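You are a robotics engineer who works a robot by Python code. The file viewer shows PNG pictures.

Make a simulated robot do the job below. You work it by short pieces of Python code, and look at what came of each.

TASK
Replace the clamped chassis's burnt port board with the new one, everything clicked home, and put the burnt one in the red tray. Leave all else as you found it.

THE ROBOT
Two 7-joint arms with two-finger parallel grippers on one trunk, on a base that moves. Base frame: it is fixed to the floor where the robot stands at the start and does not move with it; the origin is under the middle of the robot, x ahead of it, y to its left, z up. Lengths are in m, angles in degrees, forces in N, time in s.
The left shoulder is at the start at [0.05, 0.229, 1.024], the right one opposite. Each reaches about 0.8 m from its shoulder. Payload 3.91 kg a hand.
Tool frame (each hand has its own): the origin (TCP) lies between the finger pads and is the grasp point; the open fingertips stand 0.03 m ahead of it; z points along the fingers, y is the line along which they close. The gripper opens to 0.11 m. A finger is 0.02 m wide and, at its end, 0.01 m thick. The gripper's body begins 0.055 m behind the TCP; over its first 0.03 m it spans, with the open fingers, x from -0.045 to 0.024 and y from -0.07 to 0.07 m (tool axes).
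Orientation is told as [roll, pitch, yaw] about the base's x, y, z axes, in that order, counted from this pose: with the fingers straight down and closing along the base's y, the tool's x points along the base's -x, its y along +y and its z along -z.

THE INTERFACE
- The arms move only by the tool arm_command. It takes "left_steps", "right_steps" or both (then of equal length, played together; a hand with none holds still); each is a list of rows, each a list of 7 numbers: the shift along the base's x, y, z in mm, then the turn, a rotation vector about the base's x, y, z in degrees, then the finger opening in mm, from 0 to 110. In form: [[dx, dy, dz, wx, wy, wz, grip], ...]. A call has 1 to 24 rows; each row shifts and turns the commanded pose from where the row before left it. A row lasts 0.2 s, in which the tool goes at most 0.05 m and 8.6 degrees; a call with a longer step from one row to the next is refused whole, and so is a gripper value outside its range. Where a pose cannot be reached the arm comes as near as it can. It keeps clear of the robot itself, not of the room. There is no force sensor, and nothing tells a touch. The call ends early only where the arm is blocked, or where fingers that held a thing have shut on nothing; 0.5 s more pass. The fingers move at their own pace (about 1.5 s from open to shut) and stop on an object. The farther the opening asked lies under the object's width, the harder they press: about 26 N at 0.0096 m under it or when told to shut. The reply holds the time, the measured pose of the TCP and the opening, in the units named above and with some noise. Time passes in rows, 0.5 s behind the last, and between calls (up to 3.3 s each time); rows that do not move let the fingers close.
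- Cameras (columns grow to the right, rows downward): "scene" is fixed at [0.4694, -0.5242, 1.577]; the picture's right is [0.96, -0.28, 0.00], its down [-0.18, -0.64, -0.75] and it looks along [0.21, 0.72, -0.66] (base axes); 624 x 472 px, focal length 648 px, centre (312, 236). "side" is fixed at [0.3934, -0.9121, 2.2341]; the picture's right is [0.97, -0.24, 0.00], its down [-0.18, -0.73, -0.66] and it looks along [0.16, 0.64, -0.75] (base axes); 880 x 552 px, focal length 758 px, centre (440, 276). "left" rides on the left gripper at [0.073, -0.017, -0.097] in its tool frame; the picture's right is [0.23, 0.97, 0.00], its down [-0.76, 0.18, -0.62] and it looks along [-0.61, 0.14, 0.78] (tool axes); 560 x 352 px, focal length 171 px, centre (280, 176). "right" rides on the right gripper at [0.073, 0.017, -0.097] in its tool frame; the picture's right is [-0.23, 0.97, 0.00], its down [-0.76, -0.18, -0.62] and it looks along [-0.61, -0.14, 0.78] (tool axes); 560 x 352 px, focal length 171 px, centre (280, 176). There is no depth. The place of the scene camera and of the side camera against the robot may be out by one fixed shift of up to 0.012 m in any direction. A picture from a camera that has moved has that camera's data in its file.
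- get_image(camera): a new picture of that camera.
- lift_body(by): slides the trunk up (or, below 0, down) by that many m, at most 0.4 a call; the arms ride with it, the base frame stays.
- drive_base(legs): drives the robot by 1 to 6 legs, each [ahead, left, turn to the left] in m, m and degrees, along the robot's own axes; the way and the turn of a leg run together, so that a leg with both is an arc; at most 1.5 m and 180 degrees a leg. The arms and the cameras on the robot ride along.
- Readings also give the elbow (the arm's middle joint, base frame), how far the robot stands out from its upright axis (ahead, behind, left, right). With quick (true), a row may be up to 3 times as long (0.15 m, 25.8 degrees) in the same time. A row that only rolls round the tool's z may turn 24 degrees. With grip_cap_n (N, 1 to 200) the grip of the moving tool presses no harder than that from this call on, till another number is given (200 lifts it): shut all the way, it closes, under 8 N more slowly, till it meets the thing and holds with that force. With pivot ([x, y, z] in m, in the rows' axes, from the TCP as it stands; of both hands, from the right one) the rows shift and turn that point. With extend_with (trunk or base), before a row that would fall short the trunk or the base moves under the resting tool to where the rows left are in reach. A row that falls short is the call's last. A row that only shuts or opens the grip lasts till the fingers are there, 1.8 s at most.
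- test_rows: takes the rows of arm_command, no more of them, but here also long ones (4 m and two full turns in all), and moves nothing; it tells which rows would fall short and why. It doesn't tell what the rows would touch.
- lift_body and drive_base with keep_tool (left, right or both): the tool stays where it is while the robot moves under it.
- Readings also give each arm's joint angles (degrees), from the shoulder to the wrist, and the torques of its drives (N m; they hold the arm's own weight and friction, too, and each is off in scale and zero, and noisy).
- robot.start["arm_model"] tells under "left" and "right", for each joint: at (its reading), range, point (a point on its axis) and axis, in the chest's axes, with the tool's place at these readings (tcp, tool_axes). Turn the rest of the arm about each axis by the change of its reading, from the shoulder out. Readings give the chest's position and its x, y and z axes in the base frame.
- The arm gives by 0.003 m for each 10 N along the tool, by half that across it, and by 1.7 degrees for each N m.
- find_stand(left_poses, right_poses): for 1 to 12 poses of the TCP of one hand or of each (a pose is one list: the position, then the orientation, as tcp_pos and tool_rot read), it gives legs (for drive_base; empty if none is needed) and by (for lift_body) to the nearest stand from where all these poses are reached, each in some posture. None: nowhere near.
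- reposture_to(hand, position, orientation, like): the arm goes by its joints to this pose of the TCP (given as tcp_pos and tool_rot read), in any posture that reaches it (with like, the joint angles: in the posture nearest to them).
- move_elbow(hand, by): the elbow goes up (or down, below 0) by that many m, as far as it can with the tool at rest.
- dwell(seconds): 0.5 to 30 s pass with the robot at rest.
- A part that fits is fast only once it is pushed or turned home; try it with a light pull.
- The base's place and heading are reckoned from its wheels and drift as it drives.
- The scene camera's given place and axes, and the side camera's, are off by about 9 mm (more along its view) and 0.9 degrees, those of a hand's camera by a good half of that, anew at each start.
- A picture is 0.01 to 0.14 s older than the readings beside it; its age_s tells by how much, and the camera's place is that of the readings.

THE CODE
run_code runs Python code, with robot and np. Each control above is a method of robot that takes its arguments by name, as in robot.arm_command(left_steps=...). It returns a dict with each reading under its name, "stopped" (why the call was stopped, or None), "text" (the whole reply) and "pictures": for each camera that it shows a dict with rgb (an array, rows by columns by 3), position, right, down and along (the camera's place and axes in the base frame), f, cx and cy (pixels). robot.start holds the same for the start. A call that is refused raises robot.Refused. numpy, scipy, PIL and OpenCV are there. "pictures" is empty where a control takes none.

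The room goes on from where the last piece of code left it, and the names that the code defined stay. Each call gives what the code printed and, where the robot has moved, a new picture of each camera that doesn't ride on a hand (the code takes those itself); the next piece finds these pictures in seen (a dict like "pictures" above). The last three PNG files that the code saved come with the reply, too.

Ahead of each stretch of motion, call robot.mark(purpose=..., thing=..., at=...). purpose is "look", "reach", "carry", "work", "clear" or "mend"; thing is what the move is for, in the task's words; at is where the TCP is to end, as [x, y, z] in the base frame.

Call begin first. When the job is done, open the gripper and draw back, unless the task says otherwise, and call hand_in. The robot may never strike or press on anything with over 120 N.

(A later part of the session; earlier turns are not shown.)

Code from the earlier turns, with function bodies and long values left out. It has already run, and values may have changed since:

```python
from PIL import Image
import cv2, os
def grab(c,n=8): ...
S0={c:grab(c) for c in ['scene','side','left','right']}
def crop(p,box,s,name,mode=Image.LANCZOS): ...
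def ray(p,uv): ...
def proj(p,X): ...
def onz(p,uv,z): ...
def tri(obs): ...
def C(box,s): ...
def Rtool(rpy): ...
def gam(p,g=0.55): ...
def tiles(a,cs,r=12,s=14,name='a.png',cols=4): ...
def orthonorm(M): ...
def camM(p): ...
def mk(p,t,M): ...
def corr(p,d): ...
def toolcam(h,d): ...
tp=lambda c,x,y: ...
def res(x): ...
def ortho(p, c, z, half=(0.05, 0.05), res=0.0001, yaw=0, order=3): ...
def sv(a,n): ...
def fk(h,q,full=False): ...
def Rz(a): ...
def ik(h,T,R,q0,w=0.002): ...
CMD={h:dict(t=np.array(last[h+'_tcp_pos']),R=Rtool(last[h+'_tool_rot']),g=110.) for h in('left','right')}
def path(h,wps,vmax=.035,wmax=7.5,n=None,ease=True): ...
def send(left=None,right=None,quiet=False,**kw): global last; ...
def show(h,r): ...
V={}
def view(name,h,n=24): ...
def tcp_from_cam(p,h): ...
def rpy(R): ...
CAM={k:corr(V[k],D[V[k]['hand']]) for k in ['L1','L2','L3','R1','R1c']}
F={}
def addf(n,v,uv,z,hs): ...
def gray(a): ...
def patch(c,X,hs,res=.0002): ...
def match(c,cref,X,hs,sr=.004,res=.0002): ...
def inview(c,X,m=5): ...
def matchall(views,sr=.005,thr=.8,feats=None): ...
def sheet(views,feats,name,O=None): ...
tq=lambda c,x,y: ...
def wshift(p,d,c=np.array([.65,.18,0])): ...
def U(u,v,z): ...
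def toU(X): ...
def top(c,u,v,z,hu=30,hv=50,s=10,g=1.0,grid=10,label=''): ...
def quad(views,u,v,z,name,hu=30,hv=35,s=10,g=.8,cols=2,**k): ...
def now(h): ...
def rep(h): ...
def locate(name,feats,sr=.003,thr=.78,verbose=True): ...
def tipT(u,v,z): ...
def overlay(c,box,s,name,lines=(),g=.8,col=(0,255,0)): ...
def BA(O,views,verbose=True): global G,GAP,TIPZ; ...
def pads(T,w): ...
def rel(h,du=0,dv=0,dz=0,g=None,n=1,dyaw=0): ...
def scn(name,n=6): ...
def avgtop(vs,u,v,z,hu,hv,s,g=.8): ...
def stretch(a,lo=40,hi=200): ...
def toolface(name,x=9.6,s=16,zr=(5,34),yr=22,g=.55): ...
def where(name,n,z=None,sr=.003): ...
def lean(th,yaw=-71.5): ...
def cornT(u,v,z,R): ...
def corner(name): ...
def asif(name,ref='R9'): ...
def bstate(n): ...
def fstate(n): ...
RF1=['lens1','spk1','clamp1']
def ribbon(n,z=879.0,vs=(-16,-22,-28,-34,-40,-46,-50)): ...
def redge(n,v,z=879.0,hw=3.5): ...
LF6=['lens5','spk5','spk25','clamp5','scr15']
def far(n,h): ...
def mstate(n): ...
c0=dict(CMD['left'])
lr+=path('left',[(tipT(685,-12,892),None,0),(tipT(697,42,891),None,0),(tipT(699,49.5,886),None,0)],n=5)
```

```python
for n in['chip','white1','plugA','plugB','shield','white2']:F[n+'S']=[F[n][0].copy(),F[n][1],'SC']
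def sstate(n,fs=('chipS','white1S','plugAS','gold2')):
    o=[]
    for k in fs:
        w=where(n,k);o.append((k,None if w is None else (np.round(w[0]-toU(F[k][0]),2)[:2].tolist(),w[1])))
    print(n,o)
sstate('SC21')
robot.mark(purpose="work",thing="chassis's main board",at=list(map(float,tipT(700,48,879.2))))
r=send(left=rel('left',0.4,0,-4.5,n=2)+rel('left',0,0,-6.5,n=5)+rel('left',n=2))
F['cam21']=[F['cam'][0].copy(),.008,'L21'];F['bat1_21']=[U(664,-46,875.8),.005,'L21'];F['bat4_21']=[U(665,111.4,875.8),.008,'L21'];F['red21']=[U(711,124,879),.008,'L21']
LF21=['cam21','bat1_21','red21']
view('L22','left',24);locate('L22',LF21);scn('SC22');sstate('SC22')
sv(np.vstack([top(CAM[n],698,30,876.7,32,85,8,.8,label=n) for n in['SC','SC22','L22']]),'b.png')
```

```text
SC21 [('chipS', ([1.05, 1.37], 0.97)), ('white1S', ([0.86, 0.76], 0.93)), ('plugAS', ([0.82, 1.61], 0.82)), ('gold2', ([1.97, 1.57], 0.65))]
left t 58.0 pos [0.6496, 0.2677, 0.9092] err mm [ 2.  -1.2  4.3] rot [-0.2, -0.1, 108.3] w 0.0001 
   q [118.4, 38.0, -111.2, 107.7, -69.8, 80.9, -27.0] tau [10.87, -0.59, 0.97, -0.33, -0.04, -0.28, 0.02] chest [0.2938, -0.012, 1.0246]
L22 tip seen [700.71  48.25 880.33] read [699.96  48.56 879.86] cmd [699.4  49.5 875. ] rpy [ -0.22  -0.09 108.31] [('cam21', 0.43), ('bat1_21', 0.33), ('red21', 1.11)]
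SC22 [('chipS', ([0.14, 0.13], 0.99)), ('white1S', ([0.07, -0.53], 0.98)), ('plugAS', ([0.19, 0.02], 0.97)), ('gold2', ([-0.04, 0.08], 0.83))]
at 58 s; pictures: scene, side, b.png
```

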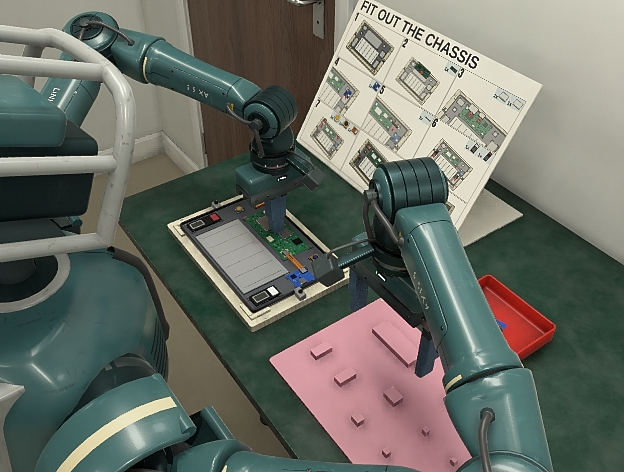

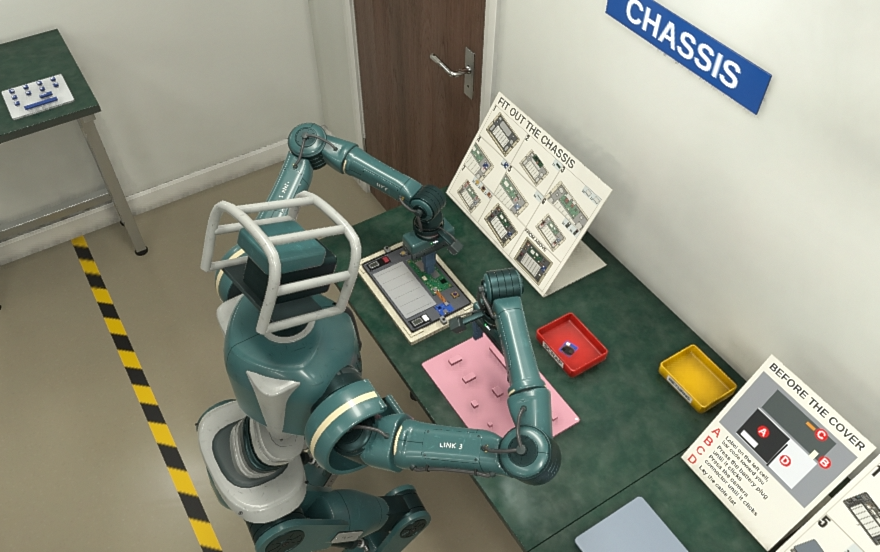

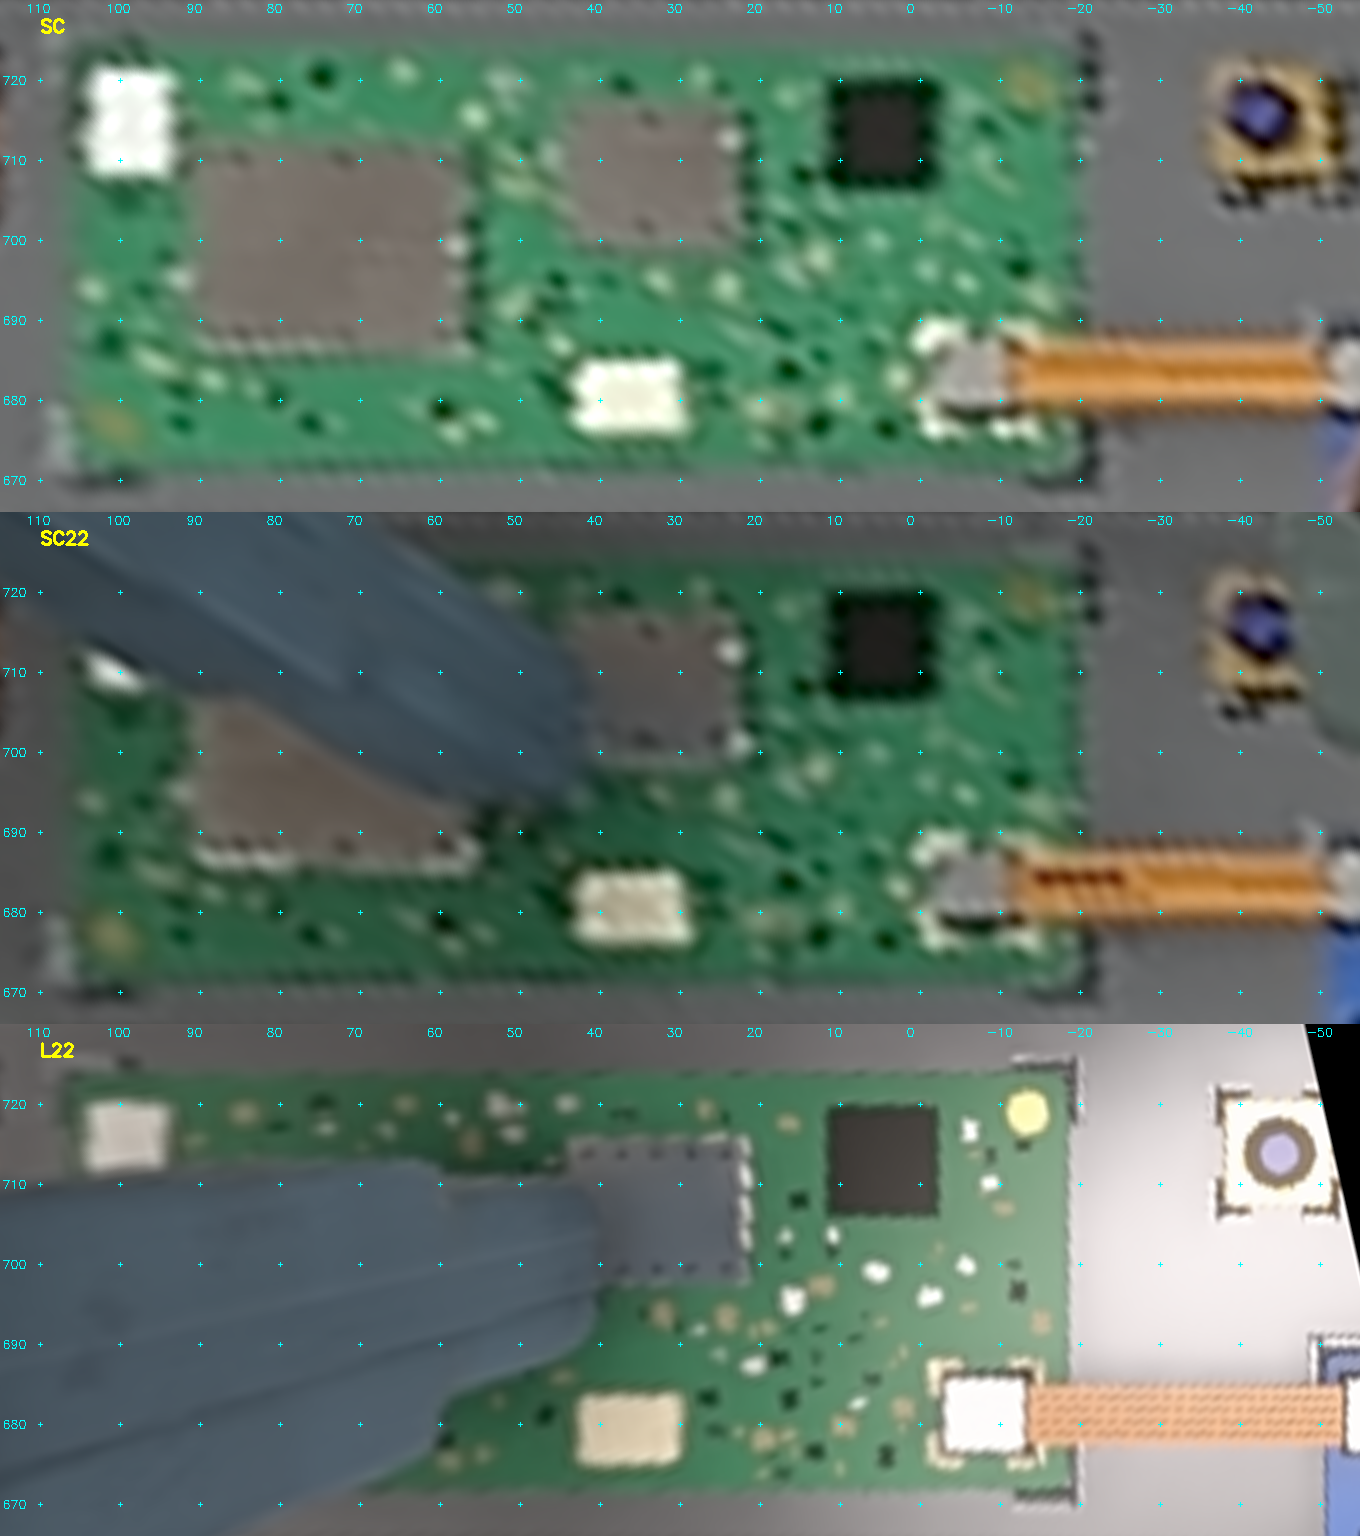

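```python
robot.mark(purpose="reach",thing="flex cable's plug on the new port board",at=list(map(float,tipT(681.8,-57,880))))
r=send(left=path('left',[(tipT(699.4,49.5,890),None,0),(tipT(696,30,895),None,0),(tipT(682,-47,895),None,0),(tipT(680.5,-55.2,887),None,0)],vmax=.02))
view('L23','left',24);locate('L23',LF6);scn('SC23');sstate('SC23',('gold2','white1S'))
mstate('L23')
view('R32','right',24);locate('R32',RF1)
crop(CAM['SC23'],(200,170,340,310),8,'a.png')
```

```text
left t 60.0 pos [0.6646, 0.1635, 0.9167] err mm [ 1.8 -0.1 -0.2] rot [0.1, -0.1, 108.4] w 0.0001 
   q [117.8, 21.2, -107.1, 103.1, -65.8, 78.9, -15.4] tau [16.42, 0.71, 3.5, -1.65, -0.03, 0.07, -0.09] chest [0.2945, -0.0117, 1.0249]
L23 tip seen [682.51 -56.69 886.94] read [683.18 -57.17 887.24] cmd [680.5 -55.2 887. ] rpy [ -0.05  -0.11 108.23] [('lens5', 0.18), ('spk5', 0.05), ('spk25', 0.11), ('clamp5', 0.16), ('scr15', 0.07)]
SC23 [('gold2', ([0.07, -0.01], 0.82)), ('white1S', ([-0.35, -0.24], 0.88))]
L23 world [('gold5', array([0.22, 0.02])), ('chip5', array([0.29, 0.29]))] 
  in hand [('gold5', array([ 1.23, -2.26]))]
R32 tip seen [ 645.94 -294.07  975.91] read [ 645.99 -293.67  975.66] cmd [ 647. -293.  975.] rpy [ 0.28  0.07 18.37] [('lens1', 0.21), ('spk1', 0.13), ('clamp1', 0.02)]
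at 60 s; pictures: scene, side, a.png
```

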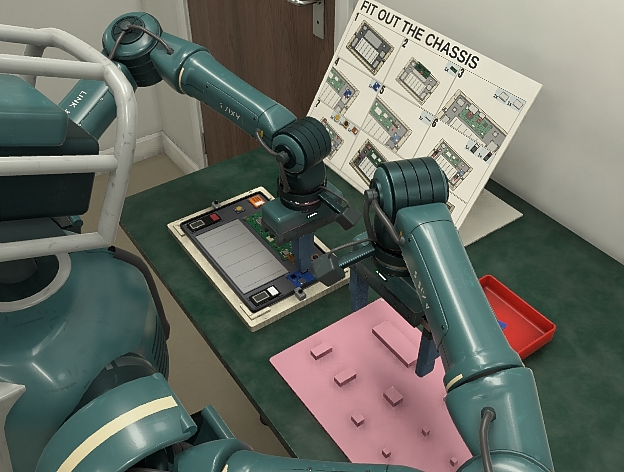

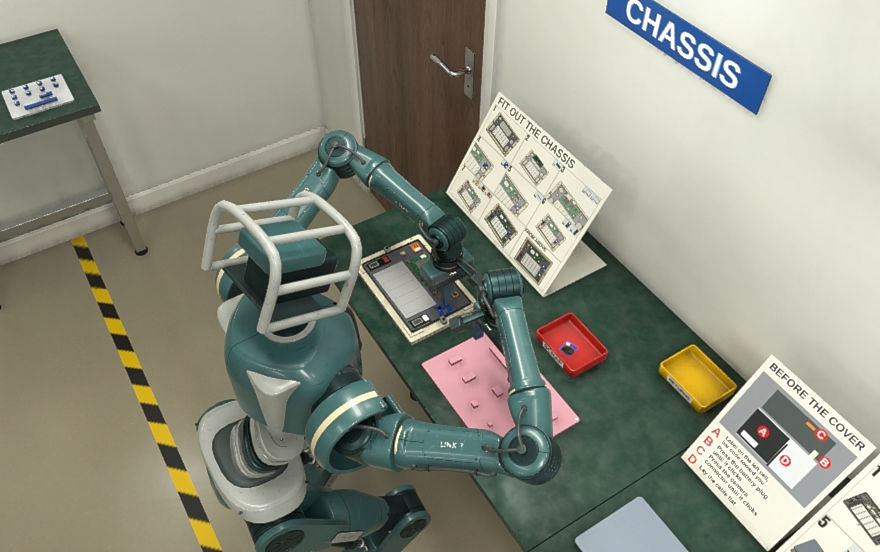

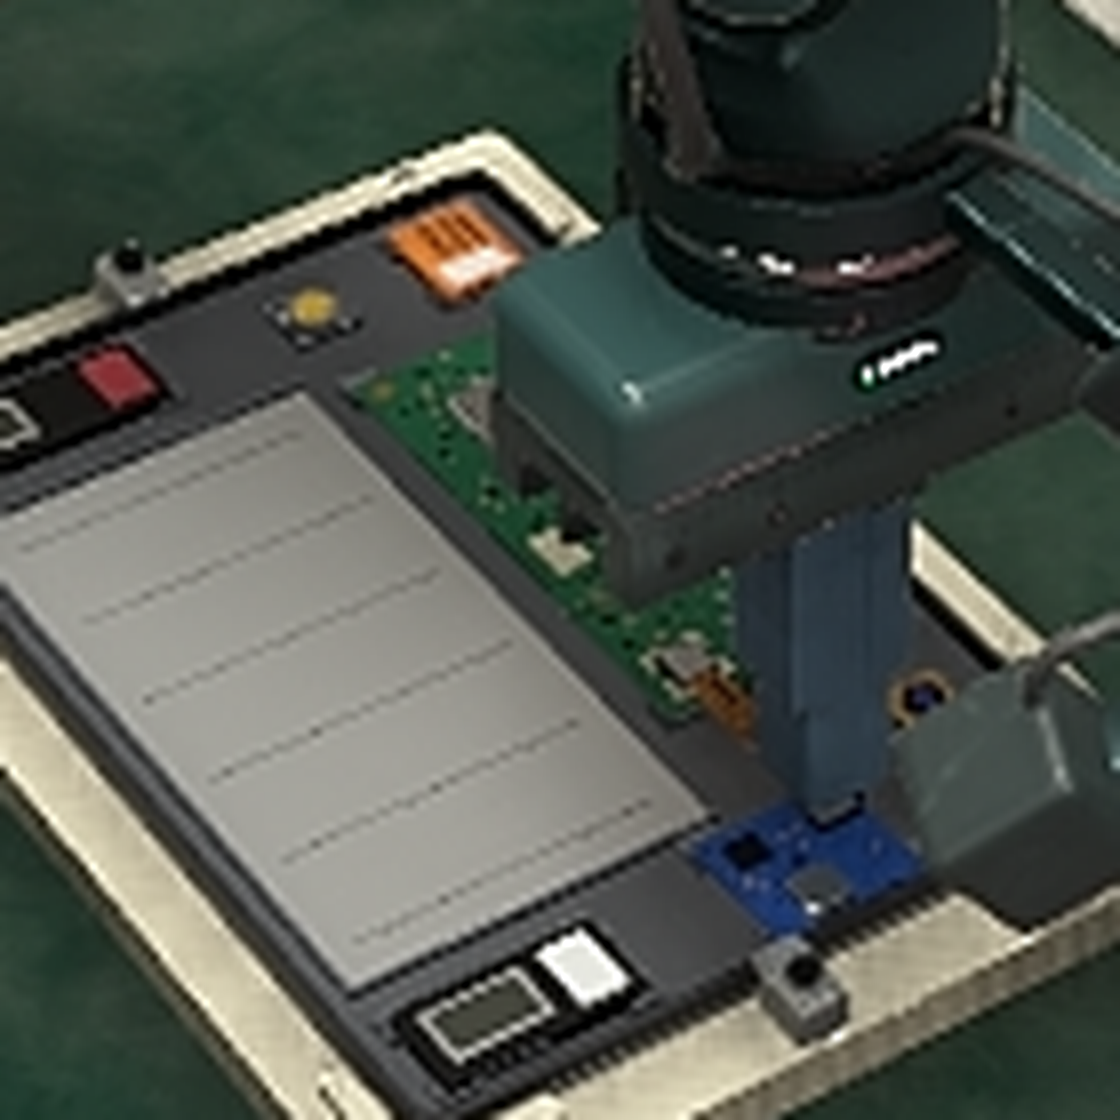

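```python
robot.mark(purpose="work",thing="flex cable's plug on the new port board",at=list(map(float,tipT(681.8,-57,880))))
r=send(left=rel('left',-0.4,-0.5,-5,n=2)+rel('left',0,0,-6.5,n=4)+rel('left',n=2))
view('L24','left',24);locate('L24',LF6);mstate('L24');scn('SC24');sstate('SC24',('gold2','white1S','plugAS'))
```

```text
left t 61.7 pos [0.6632, 0.1623, 0.9095] err mm [ 0.6 -0.7  4.1] rot [-0.1, 0.0, 108.4] w 0.0001 
   q [117.8, 21.1, -108.3, 103.7, -66.3, 77.4, -15.2] tau [12.55, 0.45, 1.43, -0.66, 0.0, -0.23, -0.04] chest [0.2945, -0.0116, 1.024]
L24 tip seen [681.8  -56.41 879.69] read [682.71 -56.2  879.6 ] cmd [680.1 -55.7 875.5] rpy [ -0.16   0.06 108.3 ] [('lens5', 0.15), ('spk5', 0.05), ('spk25', 0.13), ('clamp5', 0.25), ('scr15', 0.07)]
L24 world [('gold5', array([ 0.1 , -0.32])), ('chip5', array([ 0.1 , -0.04])), ('plugB5', array([-0.62,  1.74]))] 
  in hand []
SC24 [('gold2', ([0.02, 0.03], 0.82)), ('white1S', ([-0.91, 2.45], 0.52)), ('plugAS', ([-0.27, 0.16], 0.72))]
at 62 s; pictures: scene, side
```

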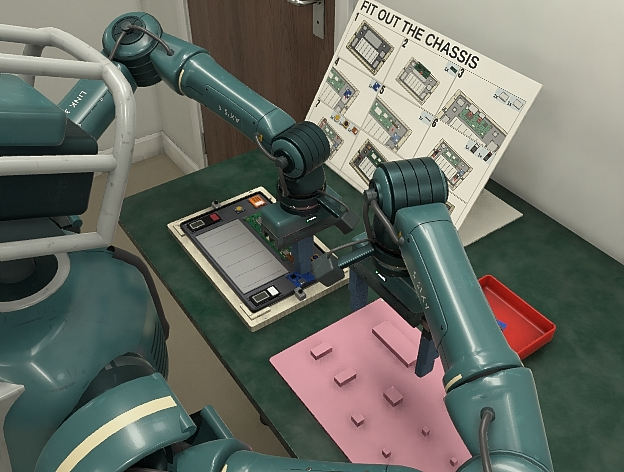

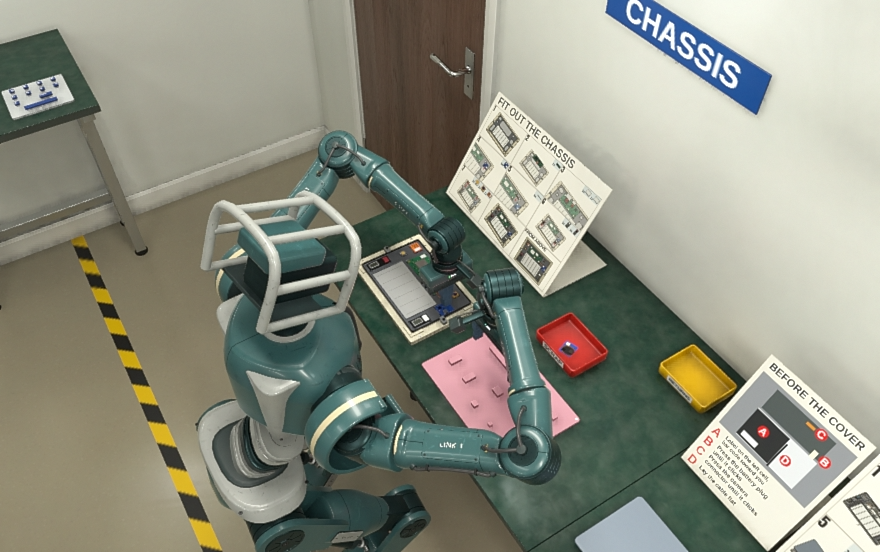

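```python
end=tipT(660,150,1000)
robot.mark(purpose="clear",thing="chassis",at=list(map(float,end)))
lr=rel('left',0,0,8,g=0)+rel('left',0,0,14,g=0)
c0=dict(CMD['left']);CMD['left']['t']=c0['t']+[0,0,.022]
lr+=path('left',[(tipT(678,-35,935),None,110),(end,None,110)],vmax=.033)
CMD['left']=c0
t=robot.test_rows(left_steps=lr)['text'];print(len(lr),t)
if 'every row' in t:
    r=send(left=lr)
    scn('SC25',10);sstate('SC25',('chipS','white1S','white2S','shieldS','gold2','plugAS','plugBS'))
    view('R33','right',30);locate('R33',RF1)
    for n in['SC','SC25','R1','R33']:print(n,[redge(n,v) for v in(-19,-31,-48)])
    sv(np.vstack([top(CAM[n],688,10,876.7,42,105,7,.8,label=n) for n in['SC','SC25']]),'a.png')
    sv(np.vstack([top(CAM[n],688,-35,876.7,42,60,9,.8,label=n) for n in['R1','R33']]),'b.png')
    sd=grab('side',6);d1=np.abs(CAM['SC25']['f32']-CAM['SC']['f32']).max(2)[170:340,160:370];d2=np.abs(sd['f32']-S0['side']['f32']).max(2)[80:480,340:760]
    im=Image.new('RGB',(1500,800));im.paste(Image.fromarray(np.clip(cv2.resize(d1*3,None,fx=3,fy=3),0,255).astype(np.uint8)),(0,0));im.paste(Image.fromarray(np.clip(cv2.resize(d2*3,None,fx=2,fy=2),0,255).astype(np.uint8)),(650,0));im.save('c.png')
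```

```text
11 every row is in reach
left t 64.4 pos [0.5817, 0.3494, 1.0298] err mm [ 3.4 -2.3 -0.1] rot [0.3, -0.1, 108.3] w 0.1099 
   q [132.3, 54.2, -105.5, 107.8, -60.9, 101.3, -37.9] tau [13.34, -2.2, 2.69, -2.23, -0.02, 0.3, 0.0] chest [0.2961, -0.0103, 1.0249]
SC25 [('chipS', ([0.05, 0.03], 1.0)), ('white1S', ([0.07, -0.07], 1.0)), ('white2S', ([0.01, 0.09], 0.99)), ('shieldS', ([0.01, -0.04], 0.99)), ('gold2', ([-0.07, -0.18], 0.96)), ('plugAS', ([0.13, 0.09], 0.98)), ('plugBS', ([-0.02, -0.06], 0.97))]
R33 tip seen [ 645.94 -293.99  975.97] read [ 646.02 -293.86  975.65] cmd [ 647. -293.  975.] rpy [ 0.32  0.07 18.38] [('lens1', 0.02), ('spk1', 0.12), ('clamp1', 0.15)]
SC [(686.15, 677.65), (686.05, 677.65), (685.95, 677.55)]
SC25 [(686.55, 677.25), (686.25, 677.65), (685.95, 677.55)]
R1 [(686.15, 677.85), (686.05, 677.75), (685.85, 677.75)]
R33 [(685.95, 677.75), (685.95, 677.65), (685.85, 677.65)]
at 64 s; pictures: scene, side, a.png, b.png, c.png
```

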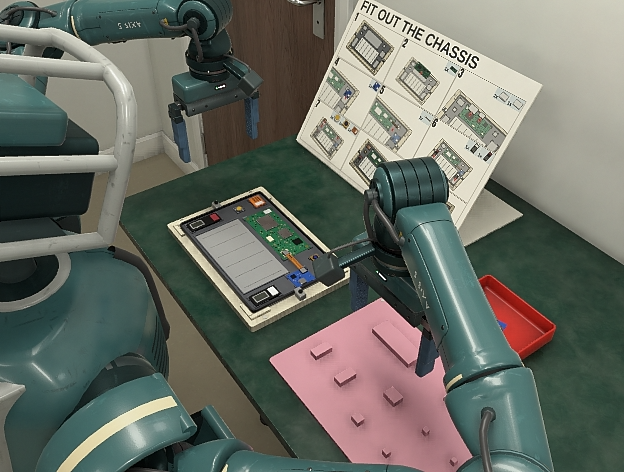

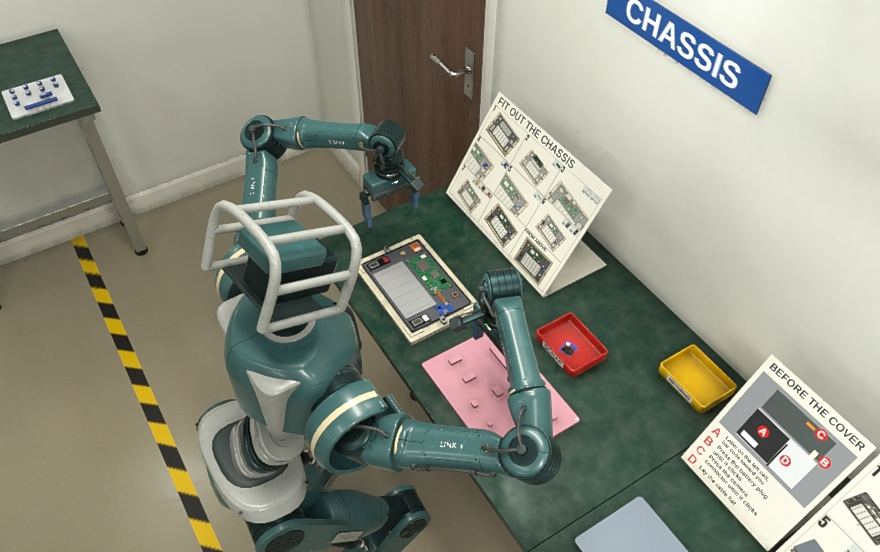

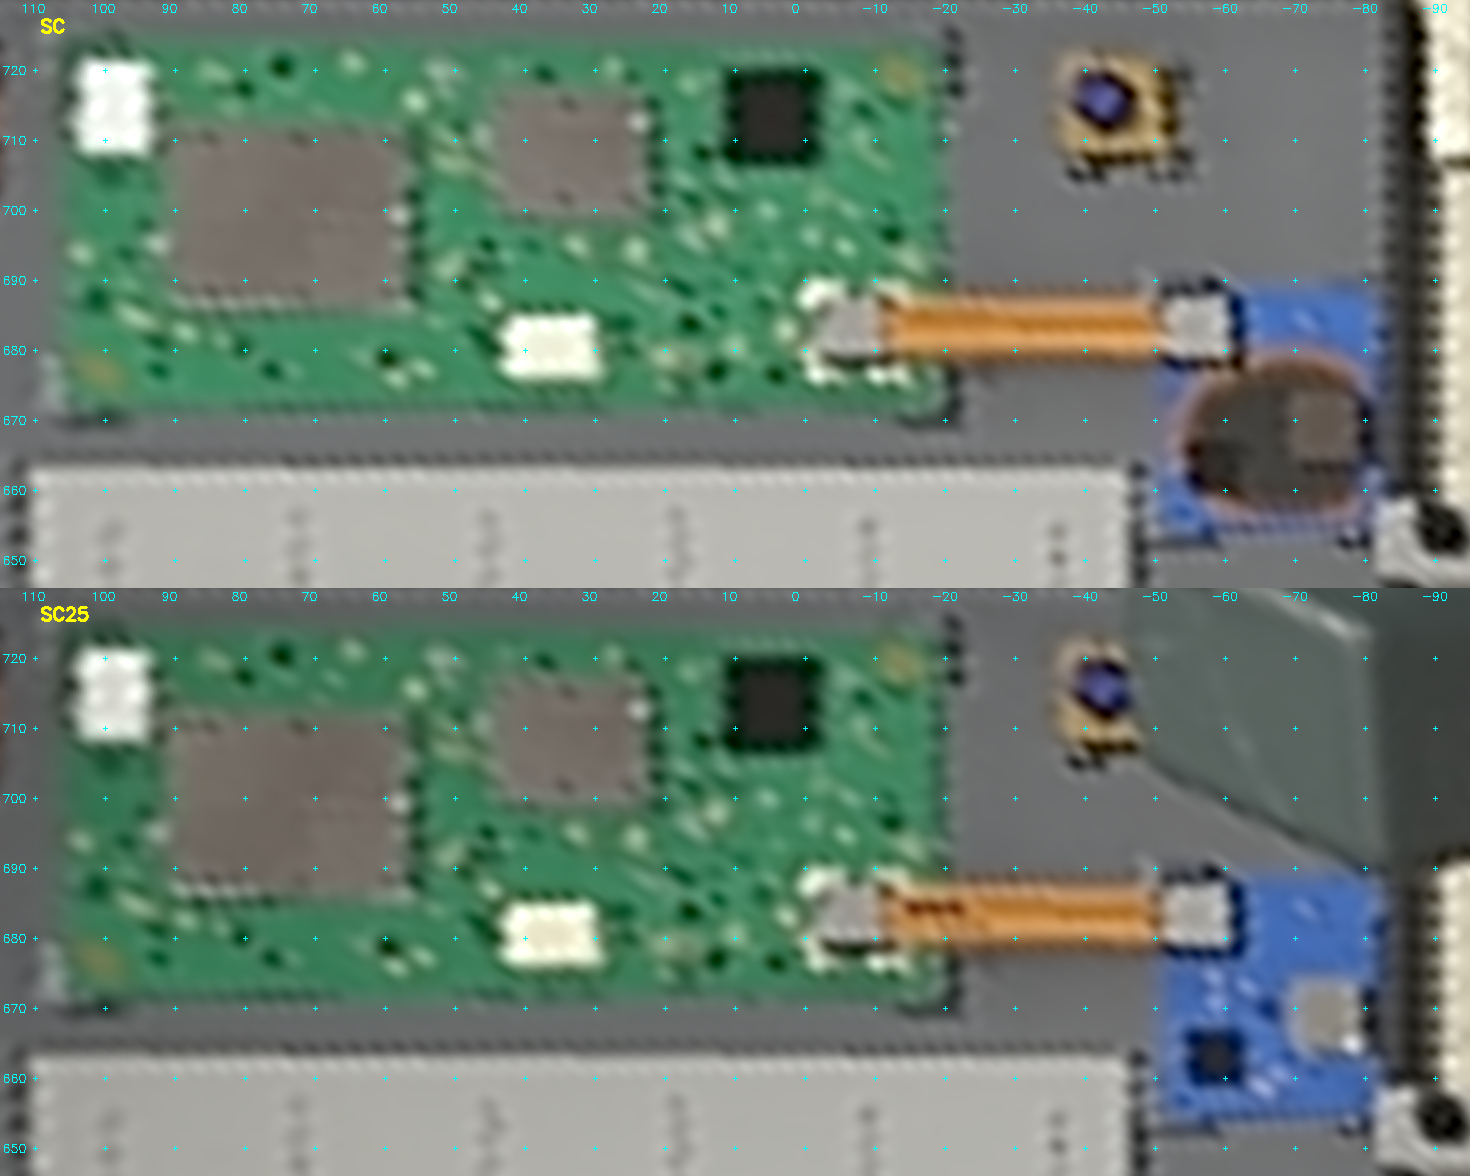

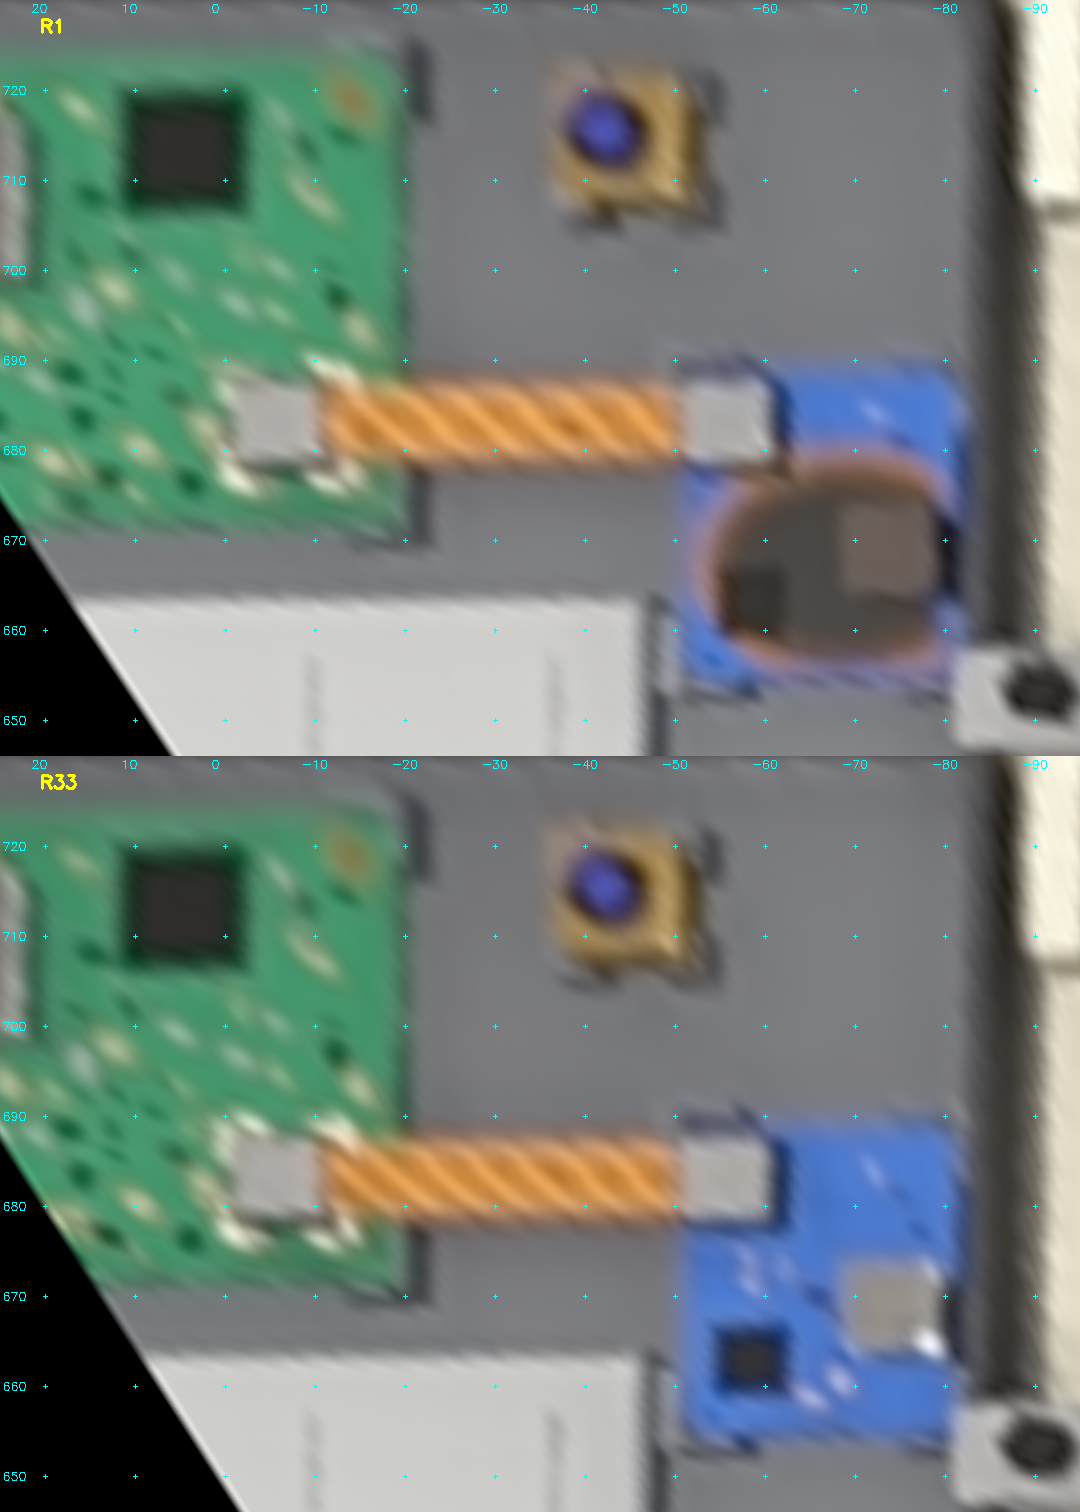

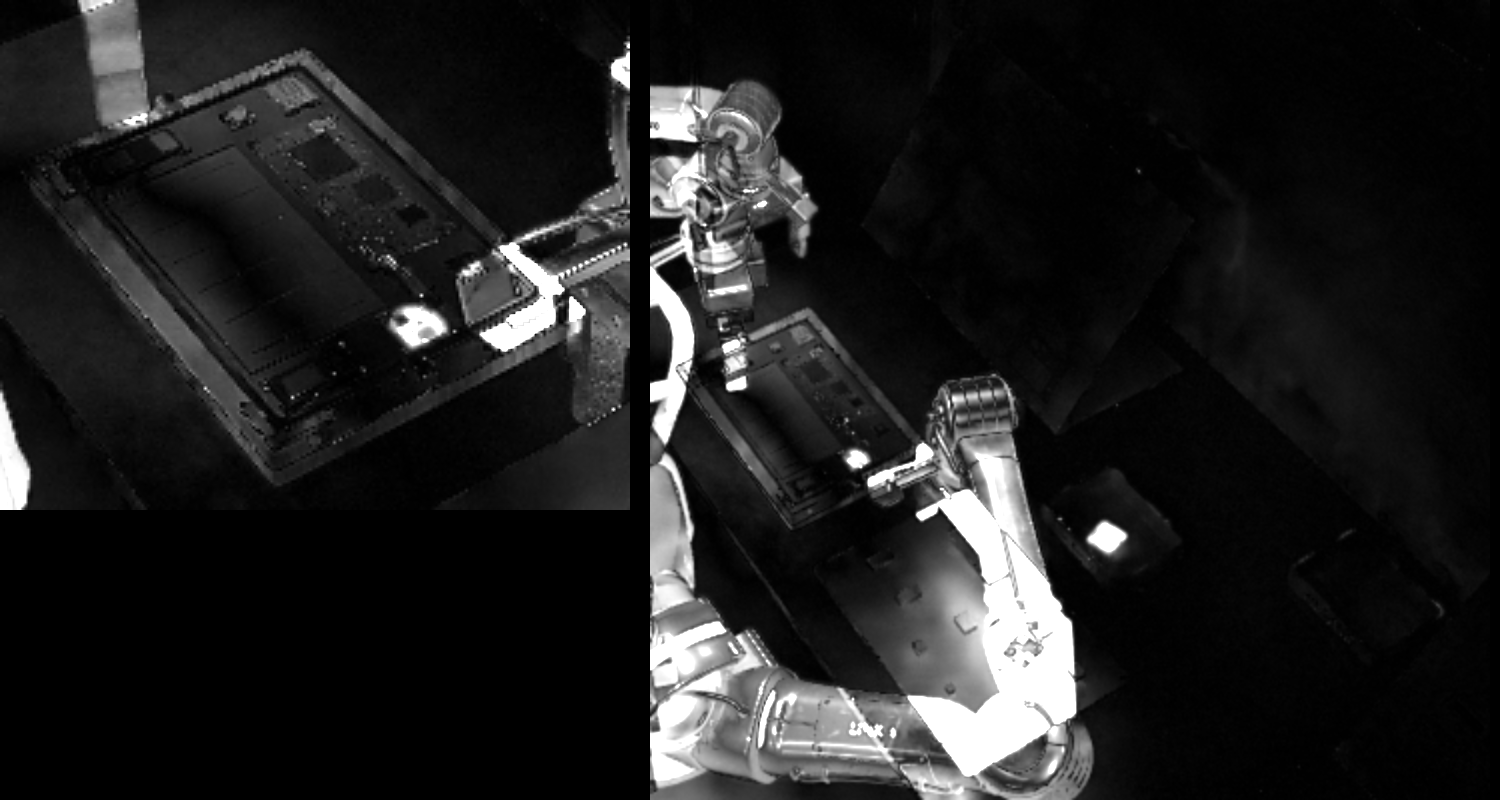

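Request:
hand_in()

```text
Handed in.
```

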